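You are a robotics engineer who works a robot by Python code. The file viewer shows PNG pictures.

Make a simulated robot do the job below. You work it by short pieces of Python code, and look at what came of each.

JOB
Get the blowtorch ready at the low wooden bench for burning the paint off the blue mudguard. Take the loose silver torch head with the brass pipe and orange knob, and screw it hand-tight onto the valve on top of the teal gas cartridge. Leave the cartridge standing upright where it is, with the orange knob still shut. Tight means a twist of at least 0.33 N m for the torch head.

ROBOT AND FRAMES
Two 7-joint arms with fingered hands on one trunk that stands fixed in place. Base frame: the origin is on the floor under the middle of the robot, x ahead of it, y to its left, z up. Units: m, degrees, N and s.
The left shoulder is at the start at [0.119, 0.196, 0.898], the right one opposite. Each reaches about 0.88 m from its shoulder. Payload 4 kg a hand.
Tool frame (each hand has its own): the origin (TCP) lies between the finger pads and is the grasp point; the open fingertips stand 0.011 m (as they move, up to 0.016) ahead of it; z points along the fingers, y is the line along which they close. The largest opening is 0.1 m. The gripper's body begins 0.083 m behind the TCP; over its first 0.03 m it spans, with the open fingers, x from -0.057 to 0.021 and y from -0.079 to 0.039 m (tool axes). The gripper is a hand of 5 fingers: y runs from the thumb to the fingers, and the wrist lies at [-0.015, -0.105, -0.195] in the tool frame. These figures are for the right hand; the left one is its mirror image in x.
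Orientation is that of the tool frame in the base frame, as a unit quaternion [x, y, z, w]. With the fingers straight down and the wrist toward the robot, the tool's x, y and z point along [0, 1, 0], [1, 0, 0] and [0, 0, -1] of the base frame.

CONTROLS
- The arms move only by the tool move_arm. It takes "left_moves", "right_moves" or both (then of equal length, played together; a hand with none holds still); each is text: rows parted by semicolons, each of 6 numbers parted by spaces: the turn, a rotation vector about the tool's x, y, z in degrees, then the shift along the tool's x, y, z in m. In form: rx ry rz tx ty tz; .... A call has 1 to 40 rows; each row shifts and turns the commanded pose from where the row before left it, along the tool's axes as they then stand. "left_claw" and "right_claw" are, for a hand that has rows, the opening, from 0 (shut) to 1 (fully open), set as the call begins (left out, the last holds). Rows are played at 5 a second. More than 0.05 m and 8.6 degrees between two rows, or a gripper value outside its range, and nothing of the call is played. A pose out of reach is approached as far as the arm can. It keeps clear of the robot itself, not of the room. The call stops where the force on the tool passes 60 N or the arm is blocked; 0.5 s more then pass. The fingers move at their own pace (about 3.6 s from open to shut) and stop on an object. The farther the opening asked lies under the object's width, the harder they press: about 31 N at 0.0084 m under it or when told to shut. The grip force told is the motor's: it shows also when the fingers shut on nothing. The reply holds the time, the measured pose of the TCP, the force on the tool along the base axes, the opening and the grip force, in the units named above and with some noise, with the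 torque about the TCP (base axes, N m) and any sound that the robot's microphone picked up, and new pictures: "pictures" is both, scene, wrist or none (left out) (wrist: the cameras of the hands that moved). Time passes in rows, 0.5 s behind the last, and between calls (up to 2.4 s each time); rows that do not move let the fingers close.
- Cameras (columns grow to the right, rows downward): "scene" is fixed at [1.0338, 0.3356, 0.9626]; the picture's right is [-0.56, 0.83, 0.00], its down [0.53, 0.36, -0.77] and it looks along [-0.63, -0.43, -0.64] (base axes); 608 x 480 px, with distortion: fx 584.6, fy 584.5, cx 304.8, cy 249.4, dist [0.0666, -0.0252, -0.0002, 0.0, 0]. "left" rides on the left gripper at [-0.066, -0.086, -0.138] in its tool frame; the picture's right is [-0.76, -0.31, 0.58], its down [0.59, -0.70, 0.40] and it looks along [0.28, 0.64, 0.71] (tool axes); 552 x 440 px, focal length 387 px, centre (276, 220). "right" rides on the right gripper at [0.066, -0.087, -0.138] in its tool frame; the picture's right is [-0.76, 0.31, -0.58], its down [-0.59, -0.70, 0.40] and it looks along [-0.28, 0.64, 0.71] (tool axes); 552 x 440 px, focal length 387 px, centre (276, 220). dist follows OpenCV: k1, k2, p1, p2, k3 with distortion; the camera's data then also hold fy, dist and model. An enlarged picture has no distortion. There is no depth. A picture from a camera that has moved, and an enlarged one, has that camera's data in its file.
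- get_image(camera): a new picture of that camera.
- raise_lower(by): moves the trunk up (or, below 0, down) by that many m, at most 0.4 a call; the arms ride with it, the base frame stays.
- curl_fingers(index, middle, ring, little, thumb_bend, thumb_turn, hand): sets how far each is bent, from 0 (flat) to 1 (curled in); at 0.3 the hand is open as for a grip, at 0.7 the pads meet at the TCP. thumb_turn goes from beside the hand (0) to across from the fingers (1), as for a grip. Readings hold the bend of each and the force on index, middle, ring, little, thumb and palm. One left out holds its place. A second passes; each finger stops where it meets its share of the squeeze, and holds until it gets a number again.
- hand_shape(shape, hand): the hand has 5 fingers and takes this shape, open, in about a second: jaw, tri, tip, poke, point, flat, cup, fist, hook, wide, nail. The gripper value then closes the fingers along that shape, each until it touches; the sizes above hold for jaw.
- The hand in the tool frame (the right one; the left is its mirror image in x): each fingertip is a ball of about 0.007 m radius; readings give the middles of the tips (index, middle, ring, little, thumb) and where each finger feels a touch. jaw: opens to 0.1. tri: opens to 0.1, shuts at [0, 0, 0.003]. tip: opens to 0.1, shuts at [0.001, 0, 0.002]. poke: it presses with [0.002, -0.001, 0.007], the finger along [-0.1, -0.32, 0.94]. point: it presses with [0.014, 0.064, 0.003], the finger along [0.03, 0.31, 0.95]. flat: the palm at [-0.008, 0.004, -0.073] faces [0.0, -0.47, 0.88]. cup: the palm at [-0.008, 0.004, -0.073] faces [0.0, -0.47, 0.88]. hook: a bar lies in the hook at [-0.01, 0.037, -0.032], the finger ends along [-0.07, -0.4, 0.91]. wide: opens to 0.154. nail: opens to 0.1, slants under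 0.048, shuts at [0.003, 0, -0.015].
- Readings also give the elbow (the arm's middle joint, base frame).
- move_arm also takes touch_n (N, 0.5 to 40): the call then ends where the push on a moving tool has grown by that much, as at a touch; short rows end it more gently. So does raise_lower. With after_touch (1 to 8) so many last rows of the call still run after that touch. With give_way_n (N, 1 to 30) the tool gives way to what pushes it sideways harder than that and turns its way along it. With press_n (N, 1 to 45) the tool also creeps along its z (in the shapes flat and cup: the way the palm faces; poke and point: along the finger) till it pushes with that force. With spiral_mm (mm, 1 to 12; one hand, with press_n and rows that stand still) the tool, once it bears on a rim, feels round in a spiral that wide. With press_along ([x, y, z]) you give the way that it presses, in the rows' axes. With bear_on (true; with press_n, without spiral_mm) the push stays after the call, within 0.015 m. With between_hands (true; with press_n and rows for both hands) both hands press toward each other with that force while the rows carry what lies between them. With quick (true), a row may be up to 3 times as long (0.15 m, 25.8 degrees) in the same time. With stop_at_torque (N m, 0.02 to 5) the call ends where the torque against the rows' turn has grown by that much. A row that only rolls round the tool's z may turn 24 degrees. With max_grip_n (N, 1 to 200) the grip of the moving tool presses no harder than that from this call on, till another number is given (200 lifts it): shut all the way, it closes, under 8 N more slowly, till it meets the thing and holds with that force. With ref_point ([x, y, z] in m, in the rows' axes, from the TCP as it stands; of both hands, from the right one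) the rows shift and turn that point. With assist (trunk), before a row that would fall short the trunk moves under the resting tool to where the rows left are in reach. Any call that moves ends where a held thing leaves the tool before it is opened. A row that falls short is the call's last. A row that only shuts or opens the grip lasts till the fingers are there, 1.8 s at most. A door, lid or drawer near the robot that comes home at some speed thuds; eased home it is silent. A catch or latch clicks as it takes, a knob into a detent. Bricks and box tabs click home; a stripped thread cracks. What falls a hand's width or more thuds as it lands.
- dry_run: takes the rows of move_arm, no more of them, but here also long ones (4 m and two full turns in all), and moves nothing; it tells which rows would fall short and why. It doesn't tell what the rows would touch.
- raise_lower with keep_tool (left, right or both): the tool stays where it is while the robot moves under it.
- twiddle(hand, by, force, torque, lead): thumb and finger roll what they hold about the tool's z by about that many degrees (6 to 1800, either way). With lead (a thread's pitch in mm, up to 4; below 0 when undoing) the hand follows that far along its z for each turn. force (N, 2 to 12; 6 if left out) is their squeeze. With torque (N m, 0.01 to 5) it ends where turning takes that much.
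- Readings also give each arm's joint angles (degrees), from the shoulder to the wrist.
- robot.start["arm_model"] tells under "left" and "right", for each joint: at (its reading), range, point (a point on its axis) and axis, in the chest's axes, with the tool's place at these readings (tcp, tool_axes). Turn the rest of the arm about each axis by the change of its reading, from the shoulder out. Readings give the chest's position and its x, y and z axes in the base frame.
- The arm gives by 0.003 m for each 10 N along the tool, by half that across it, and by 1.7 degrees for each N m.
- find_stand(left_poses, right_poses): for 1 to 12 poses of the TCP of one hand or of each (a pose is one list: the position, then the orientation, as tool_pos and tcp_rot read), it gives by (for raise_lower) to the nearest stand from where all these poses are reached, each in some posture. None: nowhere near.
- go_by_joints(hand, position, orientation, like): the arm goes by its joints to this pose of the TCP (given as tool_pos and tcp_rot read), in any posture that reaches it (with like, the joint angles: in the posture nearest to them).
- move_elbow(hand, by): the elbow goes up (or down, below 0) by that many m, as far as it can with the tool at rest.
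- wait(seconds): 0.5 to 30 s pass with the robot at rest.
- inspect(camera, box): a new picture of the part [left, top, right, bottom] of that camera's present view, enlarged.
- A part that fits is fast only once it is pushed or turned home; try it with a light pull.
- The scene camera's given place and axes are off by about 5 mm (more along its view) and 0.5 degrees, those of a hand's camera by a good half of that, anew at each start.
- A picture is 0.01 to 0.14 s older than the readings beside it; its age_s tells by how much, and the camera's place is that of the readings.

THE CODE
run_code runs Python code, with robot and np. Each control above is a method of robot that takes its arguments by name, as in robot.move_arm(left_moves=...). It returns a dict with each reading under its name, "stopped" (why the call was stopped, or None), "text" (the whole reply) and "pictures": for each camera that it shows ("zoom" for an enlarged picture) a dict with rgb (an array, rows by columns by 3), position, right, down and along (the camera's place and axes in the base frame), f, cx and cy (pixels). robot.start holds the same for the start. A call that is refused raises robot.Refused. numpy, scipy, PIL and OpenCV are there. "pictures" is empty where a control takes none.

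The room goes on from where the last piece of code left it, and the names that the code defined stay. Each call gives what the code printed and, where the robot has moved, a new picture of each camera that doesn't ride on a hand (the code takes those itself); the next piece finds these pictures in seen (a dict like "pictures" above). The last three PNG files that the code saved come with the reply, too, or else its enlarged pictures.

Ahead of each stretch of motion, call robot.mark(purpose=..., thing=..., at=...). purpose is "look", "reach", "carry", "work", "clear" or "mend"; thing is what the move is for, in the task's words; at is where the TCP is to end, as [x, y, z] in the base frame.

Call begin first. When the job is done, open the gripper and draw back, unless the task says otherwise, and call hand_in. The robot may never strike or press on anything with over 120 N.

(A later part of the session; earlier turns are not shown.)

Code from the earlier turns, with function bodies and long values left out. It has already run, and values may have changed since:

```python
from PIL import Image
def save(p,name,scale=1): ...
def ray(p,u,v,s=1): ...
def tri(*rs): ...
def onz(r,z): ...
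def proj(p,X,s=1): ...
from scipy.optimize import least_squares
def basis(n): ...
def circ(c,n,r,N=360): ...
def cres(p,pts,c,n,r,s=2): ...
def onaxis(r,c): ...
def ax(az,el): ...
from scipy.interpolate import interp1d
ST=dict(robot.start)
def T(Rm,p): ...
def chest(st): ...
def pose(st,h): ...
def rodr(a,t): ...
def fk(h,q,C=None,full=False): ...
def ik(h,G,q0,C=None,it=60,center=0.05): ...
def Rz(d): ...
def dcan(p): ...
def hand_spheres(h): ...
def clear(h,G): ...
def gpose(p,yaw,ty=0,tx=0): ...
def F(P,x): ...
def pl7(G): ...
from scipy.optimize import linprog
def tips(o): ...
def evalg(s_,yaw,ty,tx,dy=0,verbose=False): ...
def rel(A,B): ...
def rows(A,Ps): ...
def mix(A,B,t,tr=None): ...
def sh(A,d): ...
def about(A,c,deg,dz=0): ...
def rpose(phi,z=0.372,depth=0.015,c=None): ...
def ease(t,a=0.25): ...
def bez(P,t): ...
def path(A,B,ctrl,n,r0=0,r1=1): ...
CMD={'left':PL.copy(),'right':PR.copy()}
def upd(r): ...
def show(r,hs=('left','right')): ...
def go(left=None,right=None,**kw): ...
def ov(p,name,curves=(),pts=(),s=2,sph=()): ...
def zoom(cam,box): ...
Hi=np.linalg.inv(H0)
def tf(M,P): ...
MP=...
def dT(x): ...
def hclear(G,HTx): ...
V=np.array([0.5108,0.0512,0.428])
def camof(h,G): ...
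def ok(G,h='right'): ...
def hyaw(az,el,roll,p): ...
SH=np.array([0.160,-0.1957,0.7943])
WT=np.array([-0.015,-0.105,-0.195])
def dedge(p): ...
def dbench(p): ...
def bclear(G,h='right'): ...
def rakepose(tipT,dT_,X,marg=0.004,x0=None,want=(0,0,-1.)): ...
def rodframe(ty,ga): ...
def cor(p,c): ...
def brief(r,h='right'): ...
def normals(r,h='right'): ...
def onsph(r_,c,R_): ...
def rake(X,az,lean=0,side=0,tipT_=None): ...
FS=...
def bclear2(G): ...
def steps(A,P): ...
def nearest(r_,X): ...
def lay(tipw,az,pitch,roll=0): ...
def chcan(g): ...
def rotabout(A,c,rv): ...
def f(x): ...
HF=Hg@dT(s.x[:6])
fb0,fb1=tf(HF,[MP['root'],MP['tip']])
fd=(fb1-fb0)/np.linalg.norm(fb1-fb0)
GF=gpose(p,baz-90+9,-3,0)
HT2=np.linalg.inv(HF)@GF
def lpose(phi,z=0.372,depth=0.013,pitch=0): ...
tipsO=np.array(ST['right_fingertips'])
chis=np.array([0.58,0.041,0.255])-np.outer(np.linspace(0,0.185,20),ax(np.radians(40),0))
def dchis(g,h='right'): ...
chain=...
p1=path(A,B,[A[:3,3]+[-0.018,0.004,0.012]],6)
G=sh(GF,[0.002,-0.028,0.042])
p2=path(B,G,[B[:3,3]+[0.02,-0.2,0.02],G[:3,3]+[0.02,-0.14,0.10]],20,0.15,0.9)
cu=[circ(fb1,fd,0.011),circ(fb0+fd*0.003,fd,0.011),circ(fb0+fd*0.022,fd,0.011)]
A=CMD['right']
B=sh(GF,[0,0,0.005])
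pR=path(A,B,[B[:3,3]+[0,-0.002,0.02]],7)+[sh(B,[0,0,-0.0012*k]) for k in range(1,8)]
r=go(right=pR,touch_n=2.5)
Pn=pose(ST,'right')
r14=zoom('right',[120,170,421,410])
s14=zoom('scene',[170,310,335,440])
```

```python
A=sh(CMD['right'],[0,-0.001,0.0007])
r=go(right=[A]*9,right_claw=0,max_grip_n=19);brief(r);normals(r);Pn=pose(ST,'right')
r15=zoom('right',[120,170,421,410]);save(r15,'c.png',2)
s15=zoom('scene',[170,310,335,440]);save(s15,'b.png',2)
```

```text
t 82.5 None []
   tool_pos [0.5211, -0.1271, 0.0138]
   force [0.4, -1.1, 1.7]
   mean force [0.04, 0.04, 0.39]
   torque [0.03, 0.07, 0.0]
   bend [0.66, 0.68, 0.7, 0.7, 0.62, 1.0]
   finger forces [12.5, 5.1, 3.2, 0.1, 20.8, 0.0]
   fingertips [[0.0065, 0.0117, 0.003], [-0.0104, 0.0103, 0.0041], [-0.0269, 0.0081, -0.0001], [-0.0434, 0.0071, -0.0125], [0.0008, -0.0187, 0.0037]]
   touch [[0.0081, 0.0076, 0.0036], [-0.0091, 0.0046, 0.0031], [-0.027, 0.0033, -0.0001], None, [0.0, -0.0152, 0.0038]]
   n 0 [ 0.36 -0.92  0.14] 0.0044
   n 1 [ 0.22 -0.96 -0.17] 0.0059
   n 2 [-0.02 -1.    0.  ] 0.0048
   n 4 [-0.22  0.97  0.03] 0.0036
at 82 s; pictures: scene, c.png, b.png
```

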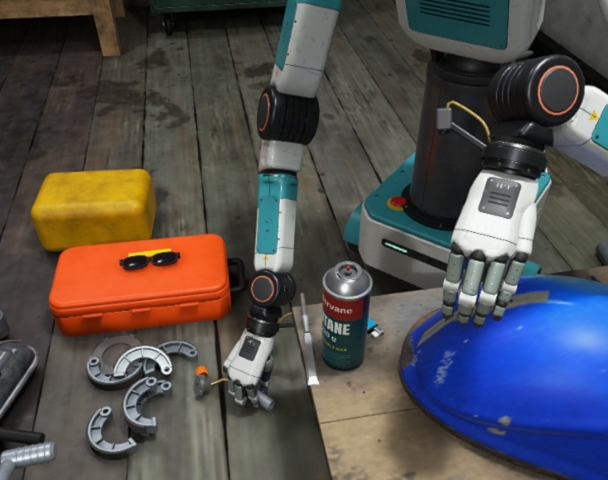

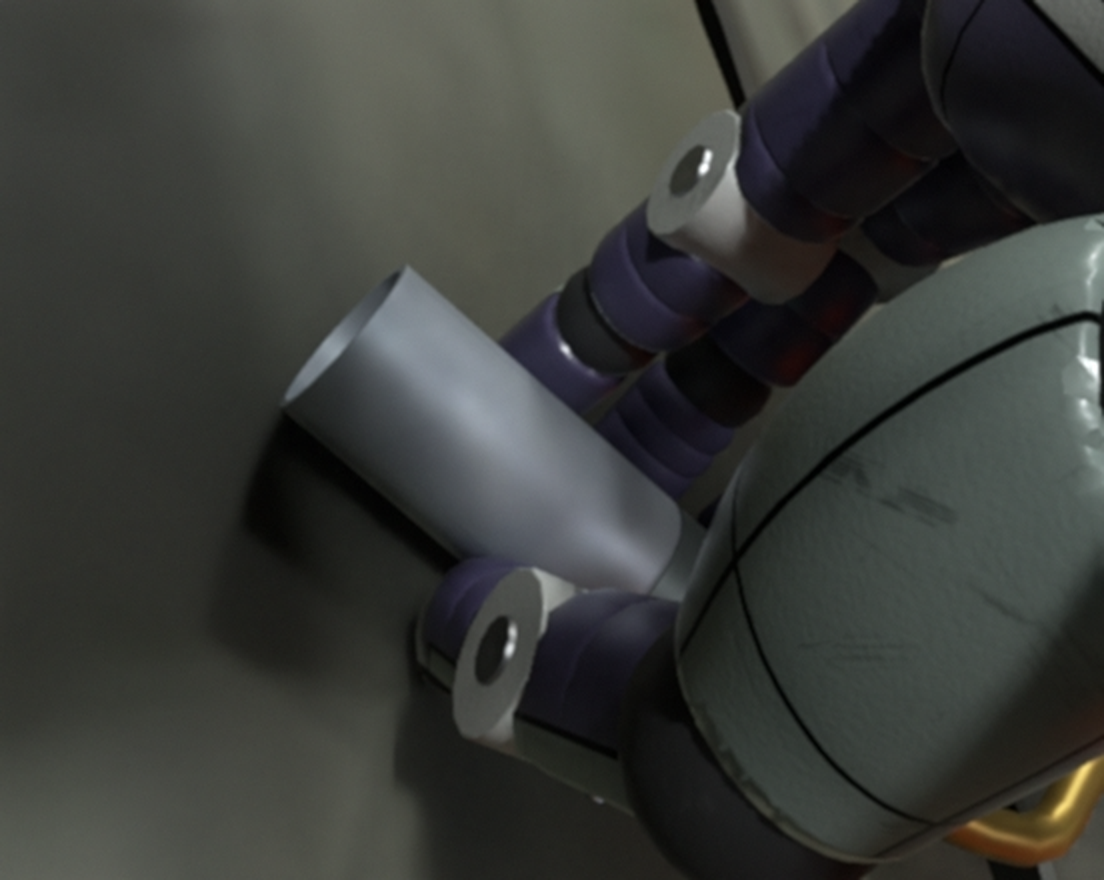

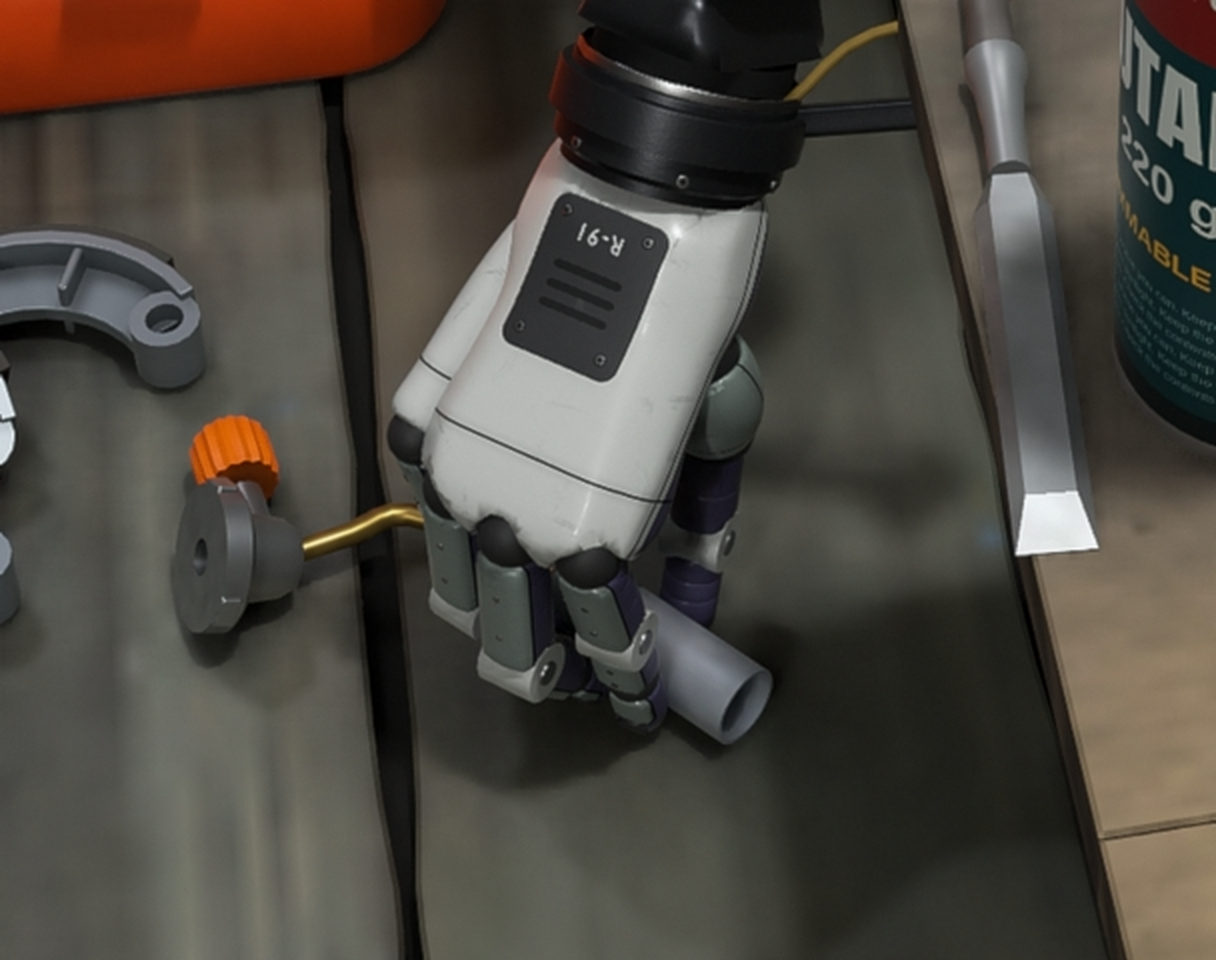

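```python
A=CMD['right'];G=sh(A,[0.002,-0.015,0.035])
r=go(right=path(A,G,[A[:3,3]+[0,0,0.025]],8));brief(r);normals(r)
r16=zoom('right',[120,170,421,410])
r=robot.wait(seconds=4);upd(r);brief(r);normals(r);Pn=pose(ST,'right')
r17=zoom('right',[120,170,421,410])
def cmp_(a,b,name):
    a_=a['rgb'].astype(float).mean(2);b_=b['rgb'].astype(float).mean(2)
    Image.fromarray(np.clip(np.dstack([a_,b_,b_])*1.4,0,255).astype(np.uint8)).resize((a_.shape[1]*2,a_.shape[0]*2),Image.BICUBIC).save(name)
cmp_(r15,r16,'a.png');cmp_(r16,r17,'c.png')
s15=zoom('scene',[160,300,325,430]);save(s15,'b.png',2)
```

```text
t 84.6 None []
   tool_pos [0.5232, -0.1427, 0.0479]
   force [1.5, 0.0, -0.6]
   torque [-0.03, 0.02, -0.02]
   bend [0.66, 0.67, 0.7, 0.7, 0.62, 1.0]
   finger forces [2.8, 1.6, 0.1, 0.0, 4.5, 0.0]
   fingertips [[0.0053, 0.0125, 0.0028], [-0.0104, 0.0107, 0.004], [-0.0276, 0.0072, -0.0002], [-0.0434, 0.0071, -0.0125], [0.0, -0.0196, 0.0036]]
   touch [[0.0066, 0.0068, 0.0057], [-0.0102, 0.0057, 0.0062], None, None, [-0.0002, -0.0138, 0.0061]]
   n 0 [ 0.2  -0.87  0.44] 0.0065
   n 1 [ 0.04 -0.91  0.4 ] 0.0055
   n 4 [-0.03  0.92  0.4 ] 0.0063
t 88.6 None []
   tool_pos [0.523, -0.1427, 0.0478]
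   force [-0.4, -0.6, -0.9]
   mean force [-0.16, -0.09, -0.5]
   torque [0.02, 0.02, -0.03]
   bend [0.66, 0.66, 0.7, 0.7, 0.62, 1.0]
   finger forces [3.0, 1.7, 0.0, 0.2, 4.4, 0.1]
   fingertips [[0.0053, 0.0125, 0.0028], [-0.0104, 0.0107, 0.004], [-0.0276, 0.0072, -0.0002], [-0.0434, 0.0071, -0.0125], [0.0006, -0.0176, 0.0033]]
   touch [[0.0061, 0.0076, 0.005], [-0.0103, 0.0069, 0.0066], None, None, [0.0003, -0.0126, 0.0057]]
   n 0 [ 0.15 -0.9   0.41] 0.0054
   n 1 [ 0.02 -0.83  0.56] 0.0046
   n 4 [-0.05  0.9   0.43] 0.0056
at 89 s; pictures: scene, a.png, c.png, b.png
```

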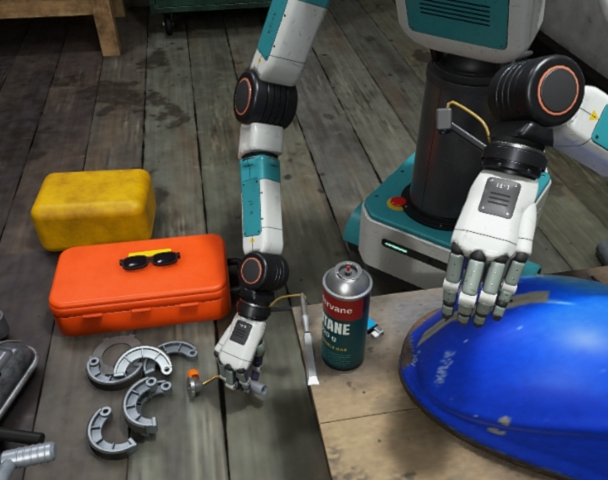

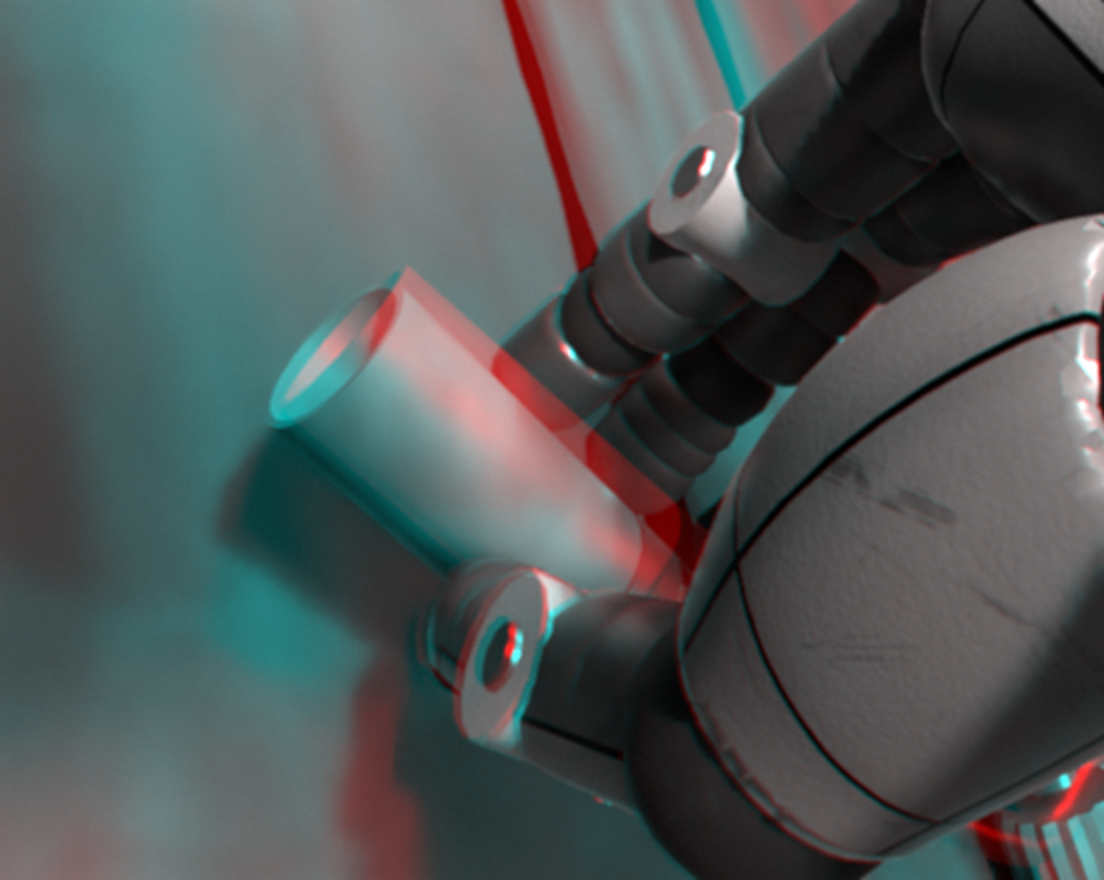

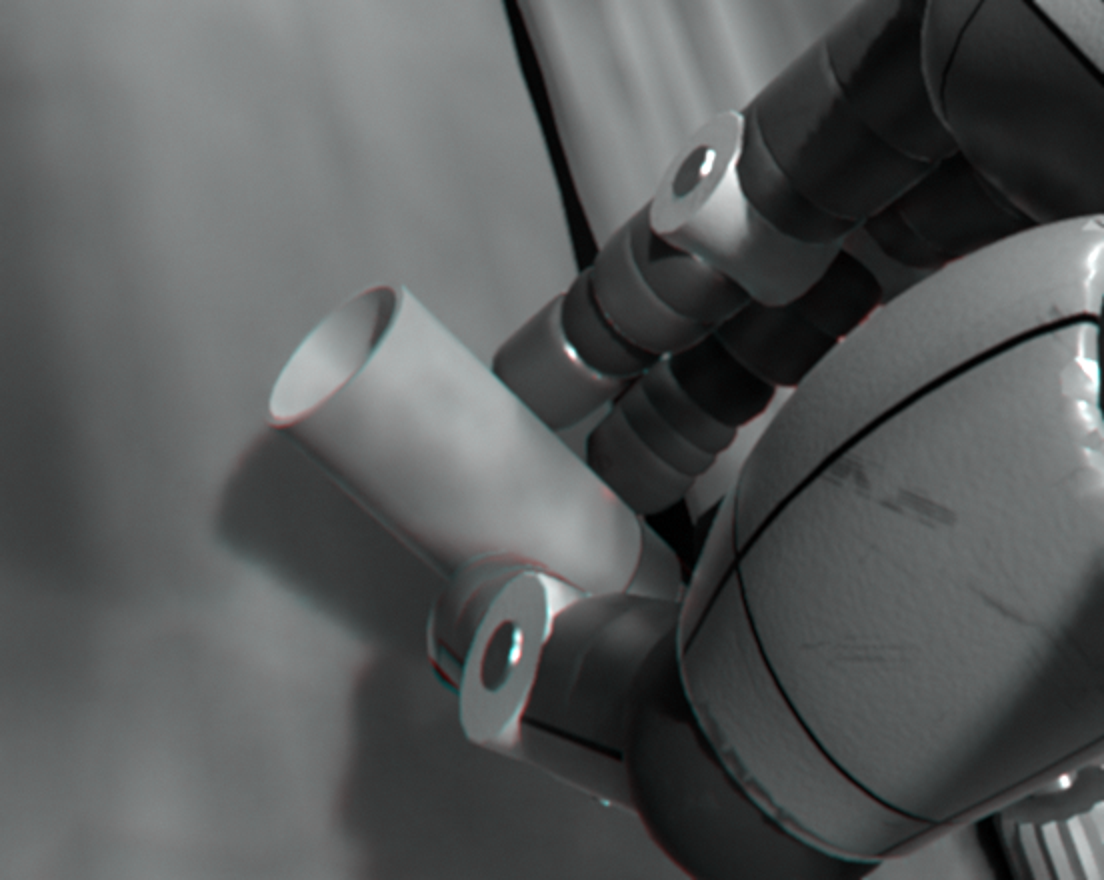

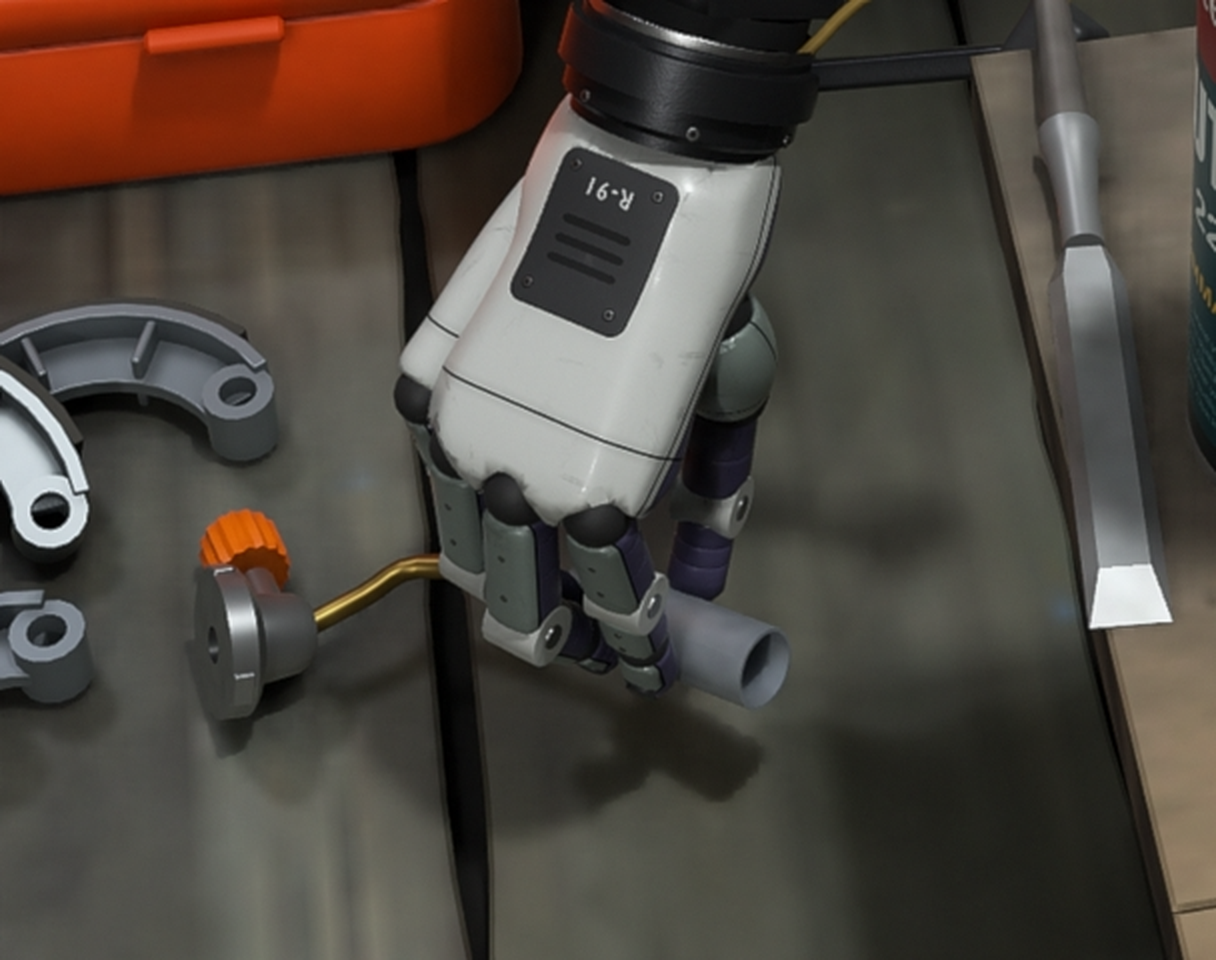

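```python
PIPE=tf(Hi,[[0.5978,0.2106,0.27],[0.5923,0.2057,0.2687],[0.5862,0.2005,0.2674],[0.581,0.1976,0.2656],[0.5763,0.1945,0.2632],[0.5744,0.1919,0.2626],[0.5731,0.1875,0.2624],[0.5726,0.1798,0.2622],[0.5725,0.1666,0.2618],[0.5734,0.1529,0.261],[0.5743,0.1483,0.2608],[0.5762,0.1429,0.2606]])
tt=np.r_[0,np.cumsum(np.linalg.norm(np.diff(PIPE,axis=0),axis=1))];PIPEd=interp1d(tt,PIPE,axis=0)(np.linspace(0,tt[-1],160));COM=np.array([0.021,-0.008,0.047])
print(tf(HF,PIPE))
def pipegrasp(yaw,xc,ty=-4,fing=(0,1,2),N=18,mu=0.55,H=None,verbose=False):
    H=HF if H is None else H
    G=gpose(tf(H,MP['bend'])[0],yaw,ty,0);G[:3,3]-=xc*G[:3,0];G[2,3]=0.0135
    M=np.linalg.inv(G)@H;P=tf(M,PIPEd);cm=tf(M,COM)[0];C=[];ys=[]
    for i,(x,z,sg) in enumerate([(0.006,0.0035,1),(-0.0105,0.004,1),(-0.027,0.0005,1),(0,0,0),(0,0.0033,-1)]):
        if i not in tuple(fing)+(4,): continue
        for y in sg*np.arange(0.04,-0.01,-0.0002):
            c=np.array([x,y,z]);d=np.linalg.norm(P-c,axis=1);k=d.argmin()
            if d[k]<(0.0072 if i==4 else 0.0085): n=(P[k]-c)/d[k];C.append((i,P[k]-n*0.0025,n));ys.append(round(y,4));break
    cols=[]
    for i,p,n in C:
        a,b,_=basis(n)
        for t in np.arange(12)*np.pi/6:
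            fv=n+mu*(a*np.cos(t)+b*np.sin(t));cols.append(np.r_[fv,np.cross(p-cm,fv),i==4])
    A_=np.array(cols).T;ub=np.array([[1.*(c[0]==j) for c in C for t in range(12)]+[0] for j in fing]);caps=[]
    for g in ([0,0,1],M[:3,:3]@[0,0,-1.],M[:3,:3]@[0,0.6,-0.8]):
        s=linprog(np.r_[np.zeros(len(cols)),-1],A_eq=np.c_[A_,np.r_[g,0,0,0,0]],b_eq=[0]*6+[N],A_ub=ub,b_ub=[N*1.35/len(fing)]*len(fing));caps.append(round(-s.fun,1) if s.status==0 else 0)
    body=tf(M,np.vstack([circ([0,0,0.026],[0,0,1],0.0085,40),circ([0,0,0.018],[0,0,1],0.012,40),circ([0,0,0.007],[0,0,1],0.0194,40)]))
    cl=min(np.linalg.norm(body-[-0.027,y,z],axis=1).min() for y,z in [(0.018,0),(0.024,0),(0.032,0),(0.026,-0.01),(0.034,-0.01),(0.04,-0.02)])-0.007
    if verbose: print([(c[0],c[2].round(2)) for c in C])
    return G,caps,ys,round(cl,4)
for yaw in (20,28,36,44):
    for xc in (-0.003,-0.008,-0.012,-0.016,-0.02):
        print(yaw,xc,pipegrasp(yaw,xc)[1:],pipegrasp(yaw,xc,fing=(0,1))[1])
```

```text
[[ 0.5519 -0.2246  0.0135]
 [ 0.5456 -0.2207  0.0127]
 [ 0.5387 -0.2166  0.0116]
 [ 0.5328 -0.2145  0.0114]
 [ 0.5271 -0.2122  0.012 ]
 [ 0.5248 -0.21    0.0118]
 [ 0.5228 -0.2059  0.0113]
 [ 0.5211 -0.1983  0.0108]
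 [ 0.5188 -0.1853  0.0104]
 [ 0.5173 -0.1717  0.0106]
 [ 0.5174 -0.167   0.0108]
 [ 0.5183 -0.1613  0.0113]]
20 -0.003 ([0, 0, 0], [np.float64(0.0078), np.float64(0.0184), np.float64(0.0276), np.float64(-0.0078)], np.float64(-0.0059)) [0, 0, 0]
20 -0.008 ([0, 0, 0], [np.float64(0.0086), np.float64(0.014), np.float64(0.0276), np.float64(-0.0078)], np.float64(-0.0046)) [0, 0, 0]
20 -0.012 ([0, 0, 0], [np.float64(0.0094), np.float64(0.0092), np.float64(0.025), np.float64(-0.0074)], np.float64(-0.0028)) [2.7, 0.3, 0.4]
20 -0.016 ([0.1, 0.0, 0.0], [np.float64(0.01), np.float64(0.0072), np.float64(0.022), np.float64(-0.0068)], np.float64(-0.0004)) [1.9, 3.3, 4.4]
20 -0.02 ([0, 0, 0], [np.float64(0.0108), np.float64(0.0076), np.float64(0.019), np.float64(-0.006)], np.float64(0.003)) [2.0, 3.5, 4.8]
28 -0.003 ([0, 0, 0], [np.float64(0.0094), np.float64(0.0158), np.float64(0.0248), np.float64(-0.0072)], np.float64(-0.0054)) [2.6, 0.7, 0.8]
28 -0.008 ([0, 0, 0], [np.float64(0.011), np.float64(0.0118), np.float64(0.023), np.float64(-0.0068)], np.float64(-0.0048)) [3.3, 1.0, 1.2]
28 -0.012 ([0, 0, 0], [np.float64(0.0122), np.float64(0.0082), np.float64(0.0208), np.float64(-0.0058)], np.float64(-0.0013)) [2.7, 1.7, 2.0]
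28 -0.016 ([2.1, 0.9, 0.8], [np.float64(0.0136), np.float64(0.0082), np.float64(0.0186), np.float64(-0.0046)], np.float64(0.0026)) [1.7, 3.5, 4.8]
28 -0.02 ([2.0, 1.0, 0.8], [np.float64(0.0152), np.float64(0.0092), np.float64(0.0162), np.float64(-0.0034)], np.float64(0.0064)) [1.7, 3.6, 4.6]
36 -0.003 ([0, 0, 0], [np.float64(0.0112), np.float64(0.0136), np.float64(0.0208), np.float64(-0.0068)], np.float64(-0.0049)) [2.7, 0.9, 1.0]
36 -0.008 ([0, 0, 0], [np.float64(0.0136), np.float64(0.0102), np.float64(0.019), np.float64(-0.006)], np.float64(-0.0015)) [3.0, 2.5, 2.8]
36 -0.012 ([3.2, 1.4, 1.3], [np.float64(0.0156), np.float64(0.008), np.float64(0.0176), np.float64(-0.0044)], np.float64(0.0021)) [1.1, 2.9, 4.9]
36 -0.016 ([3.5, 1.9, 1.7], [np.float64(0.0176), np.float64(0.0094), np.float64(0.016), np.float64(-0.0026)], np.float64(0.0059)) [0.7, 3.8, 2.0]
36 -0.02 ([3.1, 2.0, 1.7], [np.float64(0.02), np.float64(0.0112), np.float64(0.014), np.float64(-0.0006)], np.float64(0.0097)) [0.2, 3.8, 0.6]
44 -0.003 ([0, 0, 0], [np.float64(0.0136), np.float64(0.0116), np.float64(0.0168), np.float64(-0.0066)], np.float64(-0.004)) [2.7, 2.9, 3.0]
44 -0.008 ([0, 0, 0], [np.float64(0.0168), np.float64(0.009), np.float64(0.0156), np.float64(-0.005)], np.float64(0.0006)) [2.8, 3.9, 4.7]
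44 -0.012 ([3.9, 2.9, 2.6], [np.float64(0.0196), np.float64(0.0086), np.float64(0.0148), np.float64(-0.0028)], np.float64(0.0044)) [0, 3.3, 0]
44 -0.016 ([4.2, 3.3, 2.9], [np.float64(0.0226), np.float64(0.011), np.float64(0.0136), np.float64(-0.0004)], np.float64(0.0082)) [0, 3.5, 0]
44 -0.02 ([4.3, 3.6, 3.0], [np.float64(0.0258), np.float64(0.0136), np.float64(0.012), np.float64(0.0022)], np.float64(0.0121)) [0, 0, 0]
at 89 s; pictures: none, as the robot has not moved
```

```python
A=CMD['right'];B=sh(A,[-0.001,0.004,-0.0255])
r=go(right=path(A,B,[],6),touch_n=2.5);brief(r)
A=CMD['right'];r=go(right=[A]*4,right_claw=0.44);brief(r)
s16=zoom('scene',[170,320,315,434]);save(s16,'b.png',2)
r18=robot.get_image(camera='right')['pictures']['right'];save(r18,'c.png',2)
ov(cor(s16,'scene'),'b.png',[tf(HF,PIPE),circ(HF[:3,3],HF[:3,2],0.0194),circ(fb1,fd,0.011)])
```

```text
t 90.5 stopped in row 5 (right hand): the held thing left the tool; the commanded pose is now the measured one []
   tool_pos [0.5229, -0.1379, 0.0281]
   force [0.9, 1.0, 1.4]
   torque [0.02, 0.0, 0.0]
   bend [0.7, 0.69, 0.71, 0.71, 0.66, 1.0]
   finger forces [0.5, 0.6, 0.0, 0.0, 0.7, 0.0]
   fingertips [[0.006, 0.0062, 0.002], [-0.0104, 0.0088, 0.0033], [-0.0271, 0.0037, -0.0003], [-0.0428, 0.0055, -0.0118], [-0.0005, -0.0118, 0.0018]]
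   touch [[0.0054, 0.0044, 0.0077], [-0.0116, 0.0054, 0.0073], None, None, [-0.0011, -0.0078, 0.0075]]
t 92.4 None []
   tool_pos [0.5227, -0.1381, 0.0282]
   force [-0.4, 0.1, -0.8]
   mean force [-0.04, 0.04, 0.41]
   torque [-0.01, 0.03, 0.03]
   bend [0.52, 0.53, 0.53, 0.53, 0.53, 1.0]
   finger forces [0.0, 0.0, 0.0, 0.0, 0.1, 0.0]
   fingertips [[0.0062, 0.0296, 0.0039], [-0.0109, 0.0295, 0.0041], [-0.0265, 0.0287, 0.0], [-0.0426, 0.0312, -0.0128], [-0.0003, -0.0293, 0.0034]]
at 92 s; pictures: scene, c.png, b.png
```

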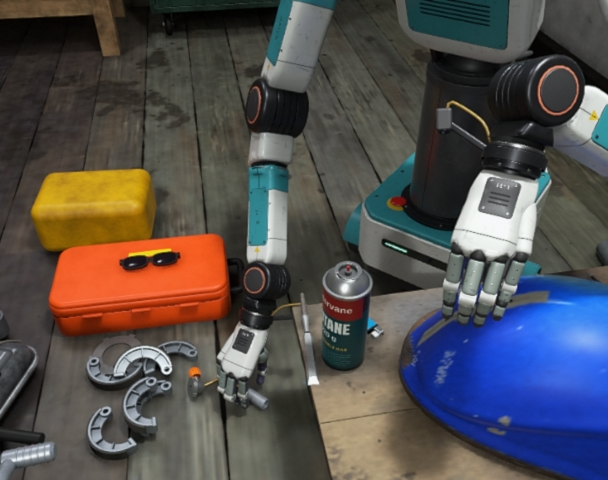

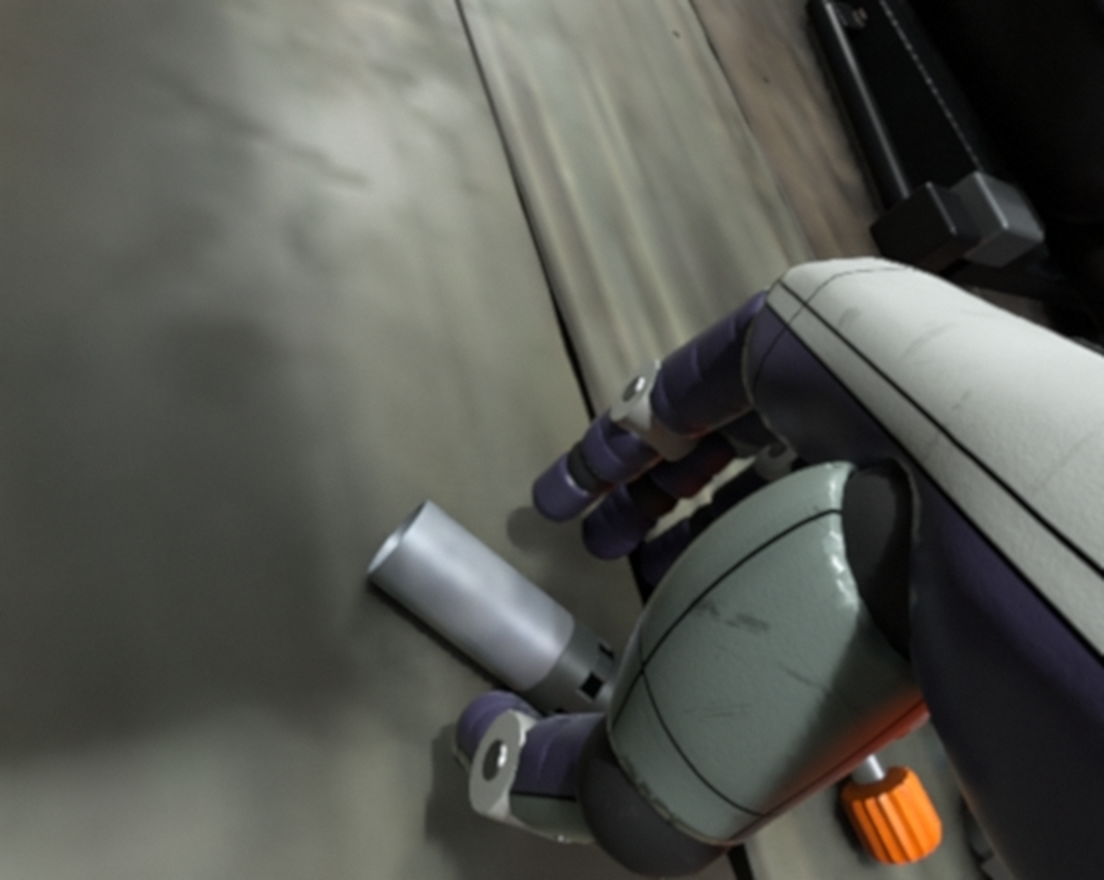

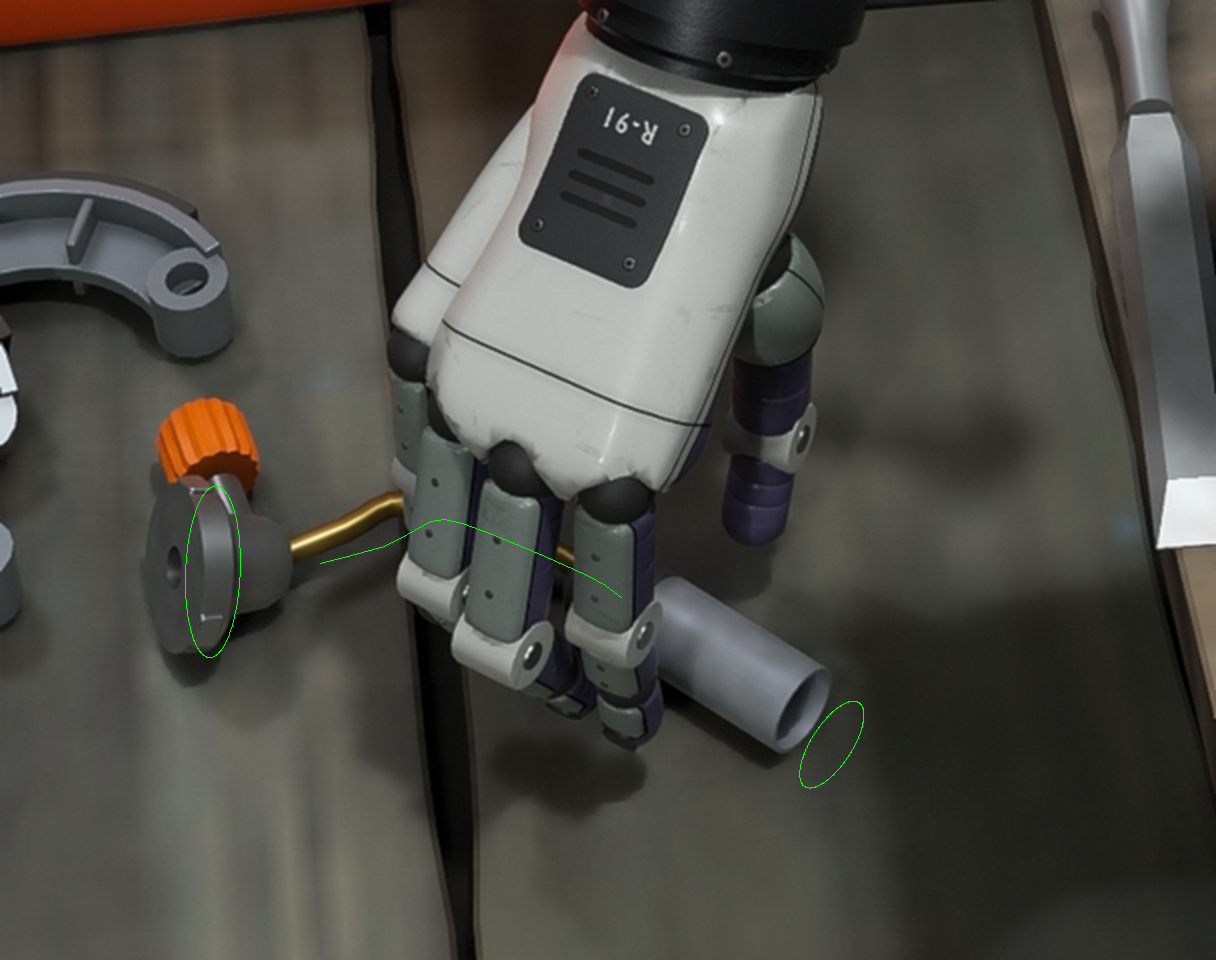

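```python
def corF(p):
    q=cor(p,'scene');q['position']=q['position']-0.0024*q['right']+0.0026*q['down'];return q
def planar(H,obs):
    c=tf(H,COM)[0]
    def mk(x): return sh(about(H,c,x[2]),[x[0],x[1],0])
    s=least_squares(lambda x:np.concatenate([(proj(p,tf(mk(x),MP[k]),2)[0]-q)*w for p,k,q,w in obs]),np.zeros(3));print(s.x,s.fun.round(1));return mk(s.x)
sc_=corF(s16);rc_=cor(r18,'right')
HF=planar(HF,[(sc_,'hole',(174,567),1),(sc_,'knob',(209,452),1),(sc_,'tip',(803,709),1),(rc_,'tip',(398,538),1),(rc_,'knob',(892,815),1)])
GB,caps,ys,cl=pipegrasp(46,-0.017,verbose=True);print(caps,ys,cl);GB=sh(GB,0.006*GB[:3,1]);print(GB,tf(GB,WT),camof('right',GB)['position'],np.linalg.norm(tf(GB,WT)[0]-SH))
A=CMD['right'];G=sh(GB,[0,0,0.028]);pR=path(A,G,[A[:3,3]+[0,-0.01,0.022]],10);print(steps(A,pR),min(bclear2(g) for g in pR),min(dchis(g) for g in pR))
d=robot.dry_run(right_moves=rows(A,pR+[GB]));print(d['text'])
if 'every row' in d['text']:
    robot.mark(purpose='mend',thing='torch head (picking it up from the floor by its pipe)',at=[float(x) for x in GB[:3,3]])
    r=go(right=pR);r=robot.curl_fingers(hand='right',index=0.49,middle=0.56,ring=0.57,little=0.08,thumb_bend=0.55);upd(r);brief(r);Pn=pose(ST,'right')
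    r19=zoom('right',[120,170,459,440]);ov(cor(r19,'right'),'c.png',[tf(HF,PIPE)])
    s17=zoom('scene',[150,310,295,424]);ov(corF(s17),'b.png',[tf(HF,PIPE),circ(HF[:3,3],HF[:3,2],0.0194)])
```

```text
[ 0.0047 -0.0103  3.2536] [ 0.1 -3.2 -1.  -0.5  1.1 -2.9  2.8 -2.1 -4.9 -2.6]
[(0, array([ 0.61, -0.79,  0.04])), (1, array([ 0.52, -0.83, -0.22])), (2, array([-0.31, -0.95, -0.08])), (4, array([-0.56,  0.82, -0.12]))]
[4.3, 3.4, 3.0] [np.float64(0.0226), np.float64(0.0114), np.float64(0.0136), np.float64(-0.0002)] 0.0088
[[-0.7176  0.6947 -0.0502  0.5234]
 [ 0.693   0.7193  0.0485 -0.2063]
 [ 0.0698  0.     -0.9976  0.0135]
 [ 0.      0.      0.      1.    ]] [[ 0.471  -0.3017  0.207 ]] [ 0.4232 -0.2297  0.1566] 0.6729824160275255
5.5 (0.042, 'cam2') 0.047
right hand would fall short: row 11 (row 11: the arm is stretched; short by 0.012 m and 0.0 degrees; no clear posture reaches the last pose from here; with assist the robot looks for a place from which the rows are in reach)
right fingertips at the last pose, as now bent (base frame): [[0.539, -0.182, 0.009], [0.551, -0.194, 0.008], [0.563, -0.205, 0.011], [0.576, -0.216, 0.022], [0.502, -0.229, 0.01]]
at 92 s; pictures: scene
```

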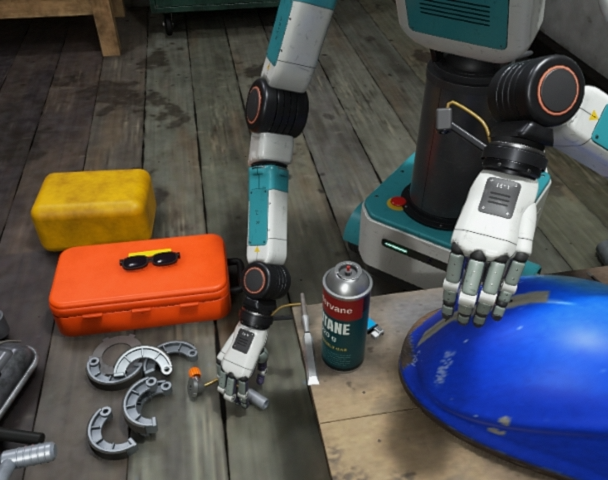

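```python
bend=tf(HF,MP['bend'])[0];mt=np.array([-0.0107,0.019,0.004])
def midpose(xy,yaw,z):
    G=gpose([0,0,z],yaw,-3,0);G[:2,3]=np.array(xy)-(G[:3,:3]@mt)[:2];return G
m0=bend[:2]+0.02*ax(np.radians(35),0)[:2]
G1=midpose(m0,24,0.016);G2=midpose(m0+0.052*ax(np.radians(179),0)[:2],38,0.016)
print([round(np.linalg.norm(tf(g,WT)[0]-SH),4) for g in (G1,G2)],tf(np.linalg.inv(G1)@HF,[MP['bend'],MP['knob'],[0,0,0.026],MP['root'],[0.0194,0,0.004],[0,-0.0194,0.004]]))
r=robot.curl_fingers(hand='right',index=0.47,middle=0.6,ring=0.1,little=0.05,thumb_bend=0.52);upd(r);brief(r)
A=CMD['right'];pR=path(A,G1,[A[:3,3]+[0,-0.005,0.028],G1[:3,3]+[0,0.003,0.04]],12)
body=tf(HF,np.vstack([circ([0,0,0.026],[0,0,1],0.0085,40),circ([0,0,0.018],[0,0,1],0.012,40),circ([0,0,0.007],[0,0,1],0.0194,60),circ([0,0,0],[0,0,1],0.0194,60),PIPEd]+[circ(MP['knob']+[k,0,0],[1,0,0],0.0125,30) for k in(-0.01,0,0.01)]+[circ(MP['root']+(MP['tip']-MP['root'])*k,MP['tip']-MP['root'],0.011,30) for k in np.linspace(0,1,14)]))
HEADP=tf(np.linalg.inv(HF),body)
for g in pR: print(g[:3,3],[round(np.linalg.norm(body-p,axis=1).min()-0.007,3) for p in tf(g,ST['right_fingertips'])])
p3=path(G1,G2,[],10)
print(robot.dry_run(right_moves=rows(A,pR+p3))['text'])
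```

```text
[np.float64(0.653), np.float64(0.6427)] [[-0.0145 -0.0006  0.0033]
 [-0.0626 -0.0063 -0.0004]
 [-0.0365  0.0198  0.0022]
 [ 0.0349  0.0104  0.0069]
 [-0.0416  0.0459 -0.01  ]
 [-0.0482  0.0235 -0.0245]]
t 93.7 None []
   tool_pos [0.5226, -0.1381, 0.0281]
   force [-0.5, 0.5, 0.3]
   mean force [-0.04, -0.13, 0.15]
   torque [-0.02, -0.01, 0.0]
   bend [0.46, 0.6, 0.23, 0.39, 0.47, 1.0]
   finger forces [0.0, 0.0, 0.0, 0.1, 0.0, 0.0]
   fingertips [[0.006, 0.0357, 0.0038], [-0.0106, 0.0203, 0.0038], [-0.0302, 0.0683, -0.0067], [-0.044, 0.046, -0.0174], [-0.0003, -0.0293, 0.0034]]
[ 0.5229 -0.1382  0.0296] [np.float64(0.021), np.float64(0.008), np.float64(0.058), np.float64(0.044), np.float64(0.014)]
[ 0.523  -0.1399  0.0339] [np.float64(0.022), np.float64(0.011), np.float64(0.06), np.float64(0.046), np.float64(0.016)]
[ 0.5231 -0.1447  0.0397] [np.float64(0.025), np.float64(0.015), np.float64(0.059), np.float64(0.045), np.float64(0.019)]
[ 0.5235 -0.153   0.0447] [np.float64(0.029), np.float64(0.02), np.float64(0.056), np.float64(0.042), np.float64(0.022)]
[ 0.524  -0.1632  0.0473] [np.float64(0.03), np.float64(0.022), np.float64(0.051), np.float64(0.038), np.float64(0.024)]
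[ 0.5245 -0.1743  0.0476] [np.float64(0.031), np.float64(0.024), np.float64(0.044), np.float64(0.032), np.float64(0.025)]
[ 0.5251 -0.1853  0.0453] [np.float64(0.03), np.float64(0.026), np.float64(0.037), np.float64(0.024), np.float64(0.028)]
[ 0.5256 -0.1952  0.0404] [np.float64(0.027), np.float64(0.028), np.float64(0.029), np.float64(0.016), np.float64(0.03)]
[ 0.5259 -0.2032  0.0327] [np.float64(0.024), np.float64(0.02), np.float64(0.022), np.float64(0.007), np.float64(0.026)]
[ 0.5261 -0.2075  0.0242] [np.float64(0.023), np.float64(0.013), np.float64(0.018), np.float64(-0.001), np.float64(0.023)]
[ 0.5262 -0.2089  0.0182] [np.float64(0.022), np.float64(0.011), np.float64(0.018), np.float64(-0.004), np.float64(0.022)]
[ 0.5262 -0.2091  0.016 ] [np.float64(0.022), np.float64(0.01), np.float64(0.018), np.float64(-0.006), np.float64(0.022)]
every row is in reach
right fingertips at the last pose, as now bent (base frame): [[0.499, -0.188, 0.011], [0.497, -0.211, 0.01], [0.547, -0.197, 0.02], [0.538, -0.222, 0.03], [0.451, -0.233, 0.012]]
at 94 s; pictures: scene
```

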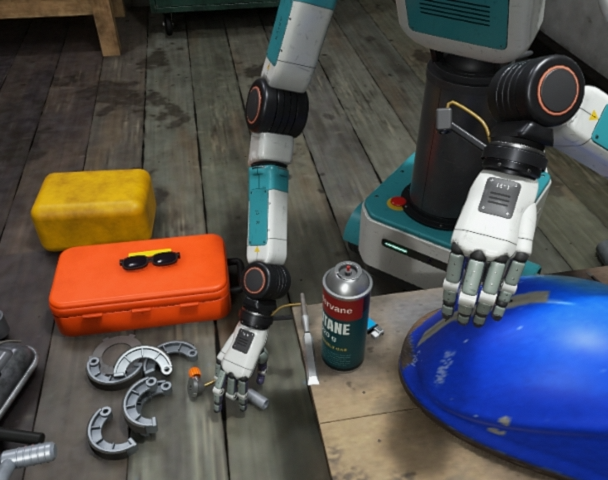

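```python
A=CMD['right'];Gh=sh(G1,[0,0.003,0.026]);r=go(right=path(A,Gh,[A[:3,3]+[0,-0.005,0.028]],11));brief(r)
c=[round(np.linalg.norm(body-p,axis=1).min()-0.007,3) for p in tf(G1,ST['right_fingertips'])];print(c)
if min(c)>0.006:
    r=go(right=path(Gh,G1,[],5)+p3,touch_n=5);brief(r);Pn=pose(ST,'right')
    r19=robot.get_image(camera='right')['pictures']['right'];save(r19,'c.png',2)
    s17=zoom('scene',[160,300,305,414]);save(s17,'b.png',2)
```

```text
t 96.3 None []
   tool_pos [0.5267, -0.2076, 0.0421]
   force [0.0, -0.2, -0.8]
   torque [0.0, -0.02, 0.0]
   bend [0.46, 0.6, 0.08, 0.04, 0.42, 1.0]
   finger forces [0.0, 0.1, 0.1, 0.0, 0.0, 0.1]
   fingertips [[0.006, 0.0357, 0.0038], [-0.0106, 0.0203, 0.0038], [-0.0314, 0.0838, -0.016], [-0.0517, 0.0702, -0.0343], [0.0014, -0.031, 0.0023]]
[np.float64(0.022), np.float64(0.01), np.float64(0.031), np.float64(0.025), np.float64(0.024)]
t 100.5 None []
   tool_pos [0.4747, -0.2131, 0.0152]
   force [0.0, 0.1, 0.0]
   torque [-0.02, 0.0, 0.03]
   bend [0.43, 0.6, 0.08, 0.04, 0.42, 1.0]
   finger forces [0.0, 0.2, 0.1, 0.0, 0.0, 0.0]
   fingertips [[0.0075, 0.0413, 0.0043], [-0.0106, 0.0203, 0.0038], [-0.0314, 0.0838, -0.016], [-0.0517, 0.0702, -0.0343], [0.0014, -0.031, 0.0023]]
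at 101 s; pictures: scene, c.png, b.png
```

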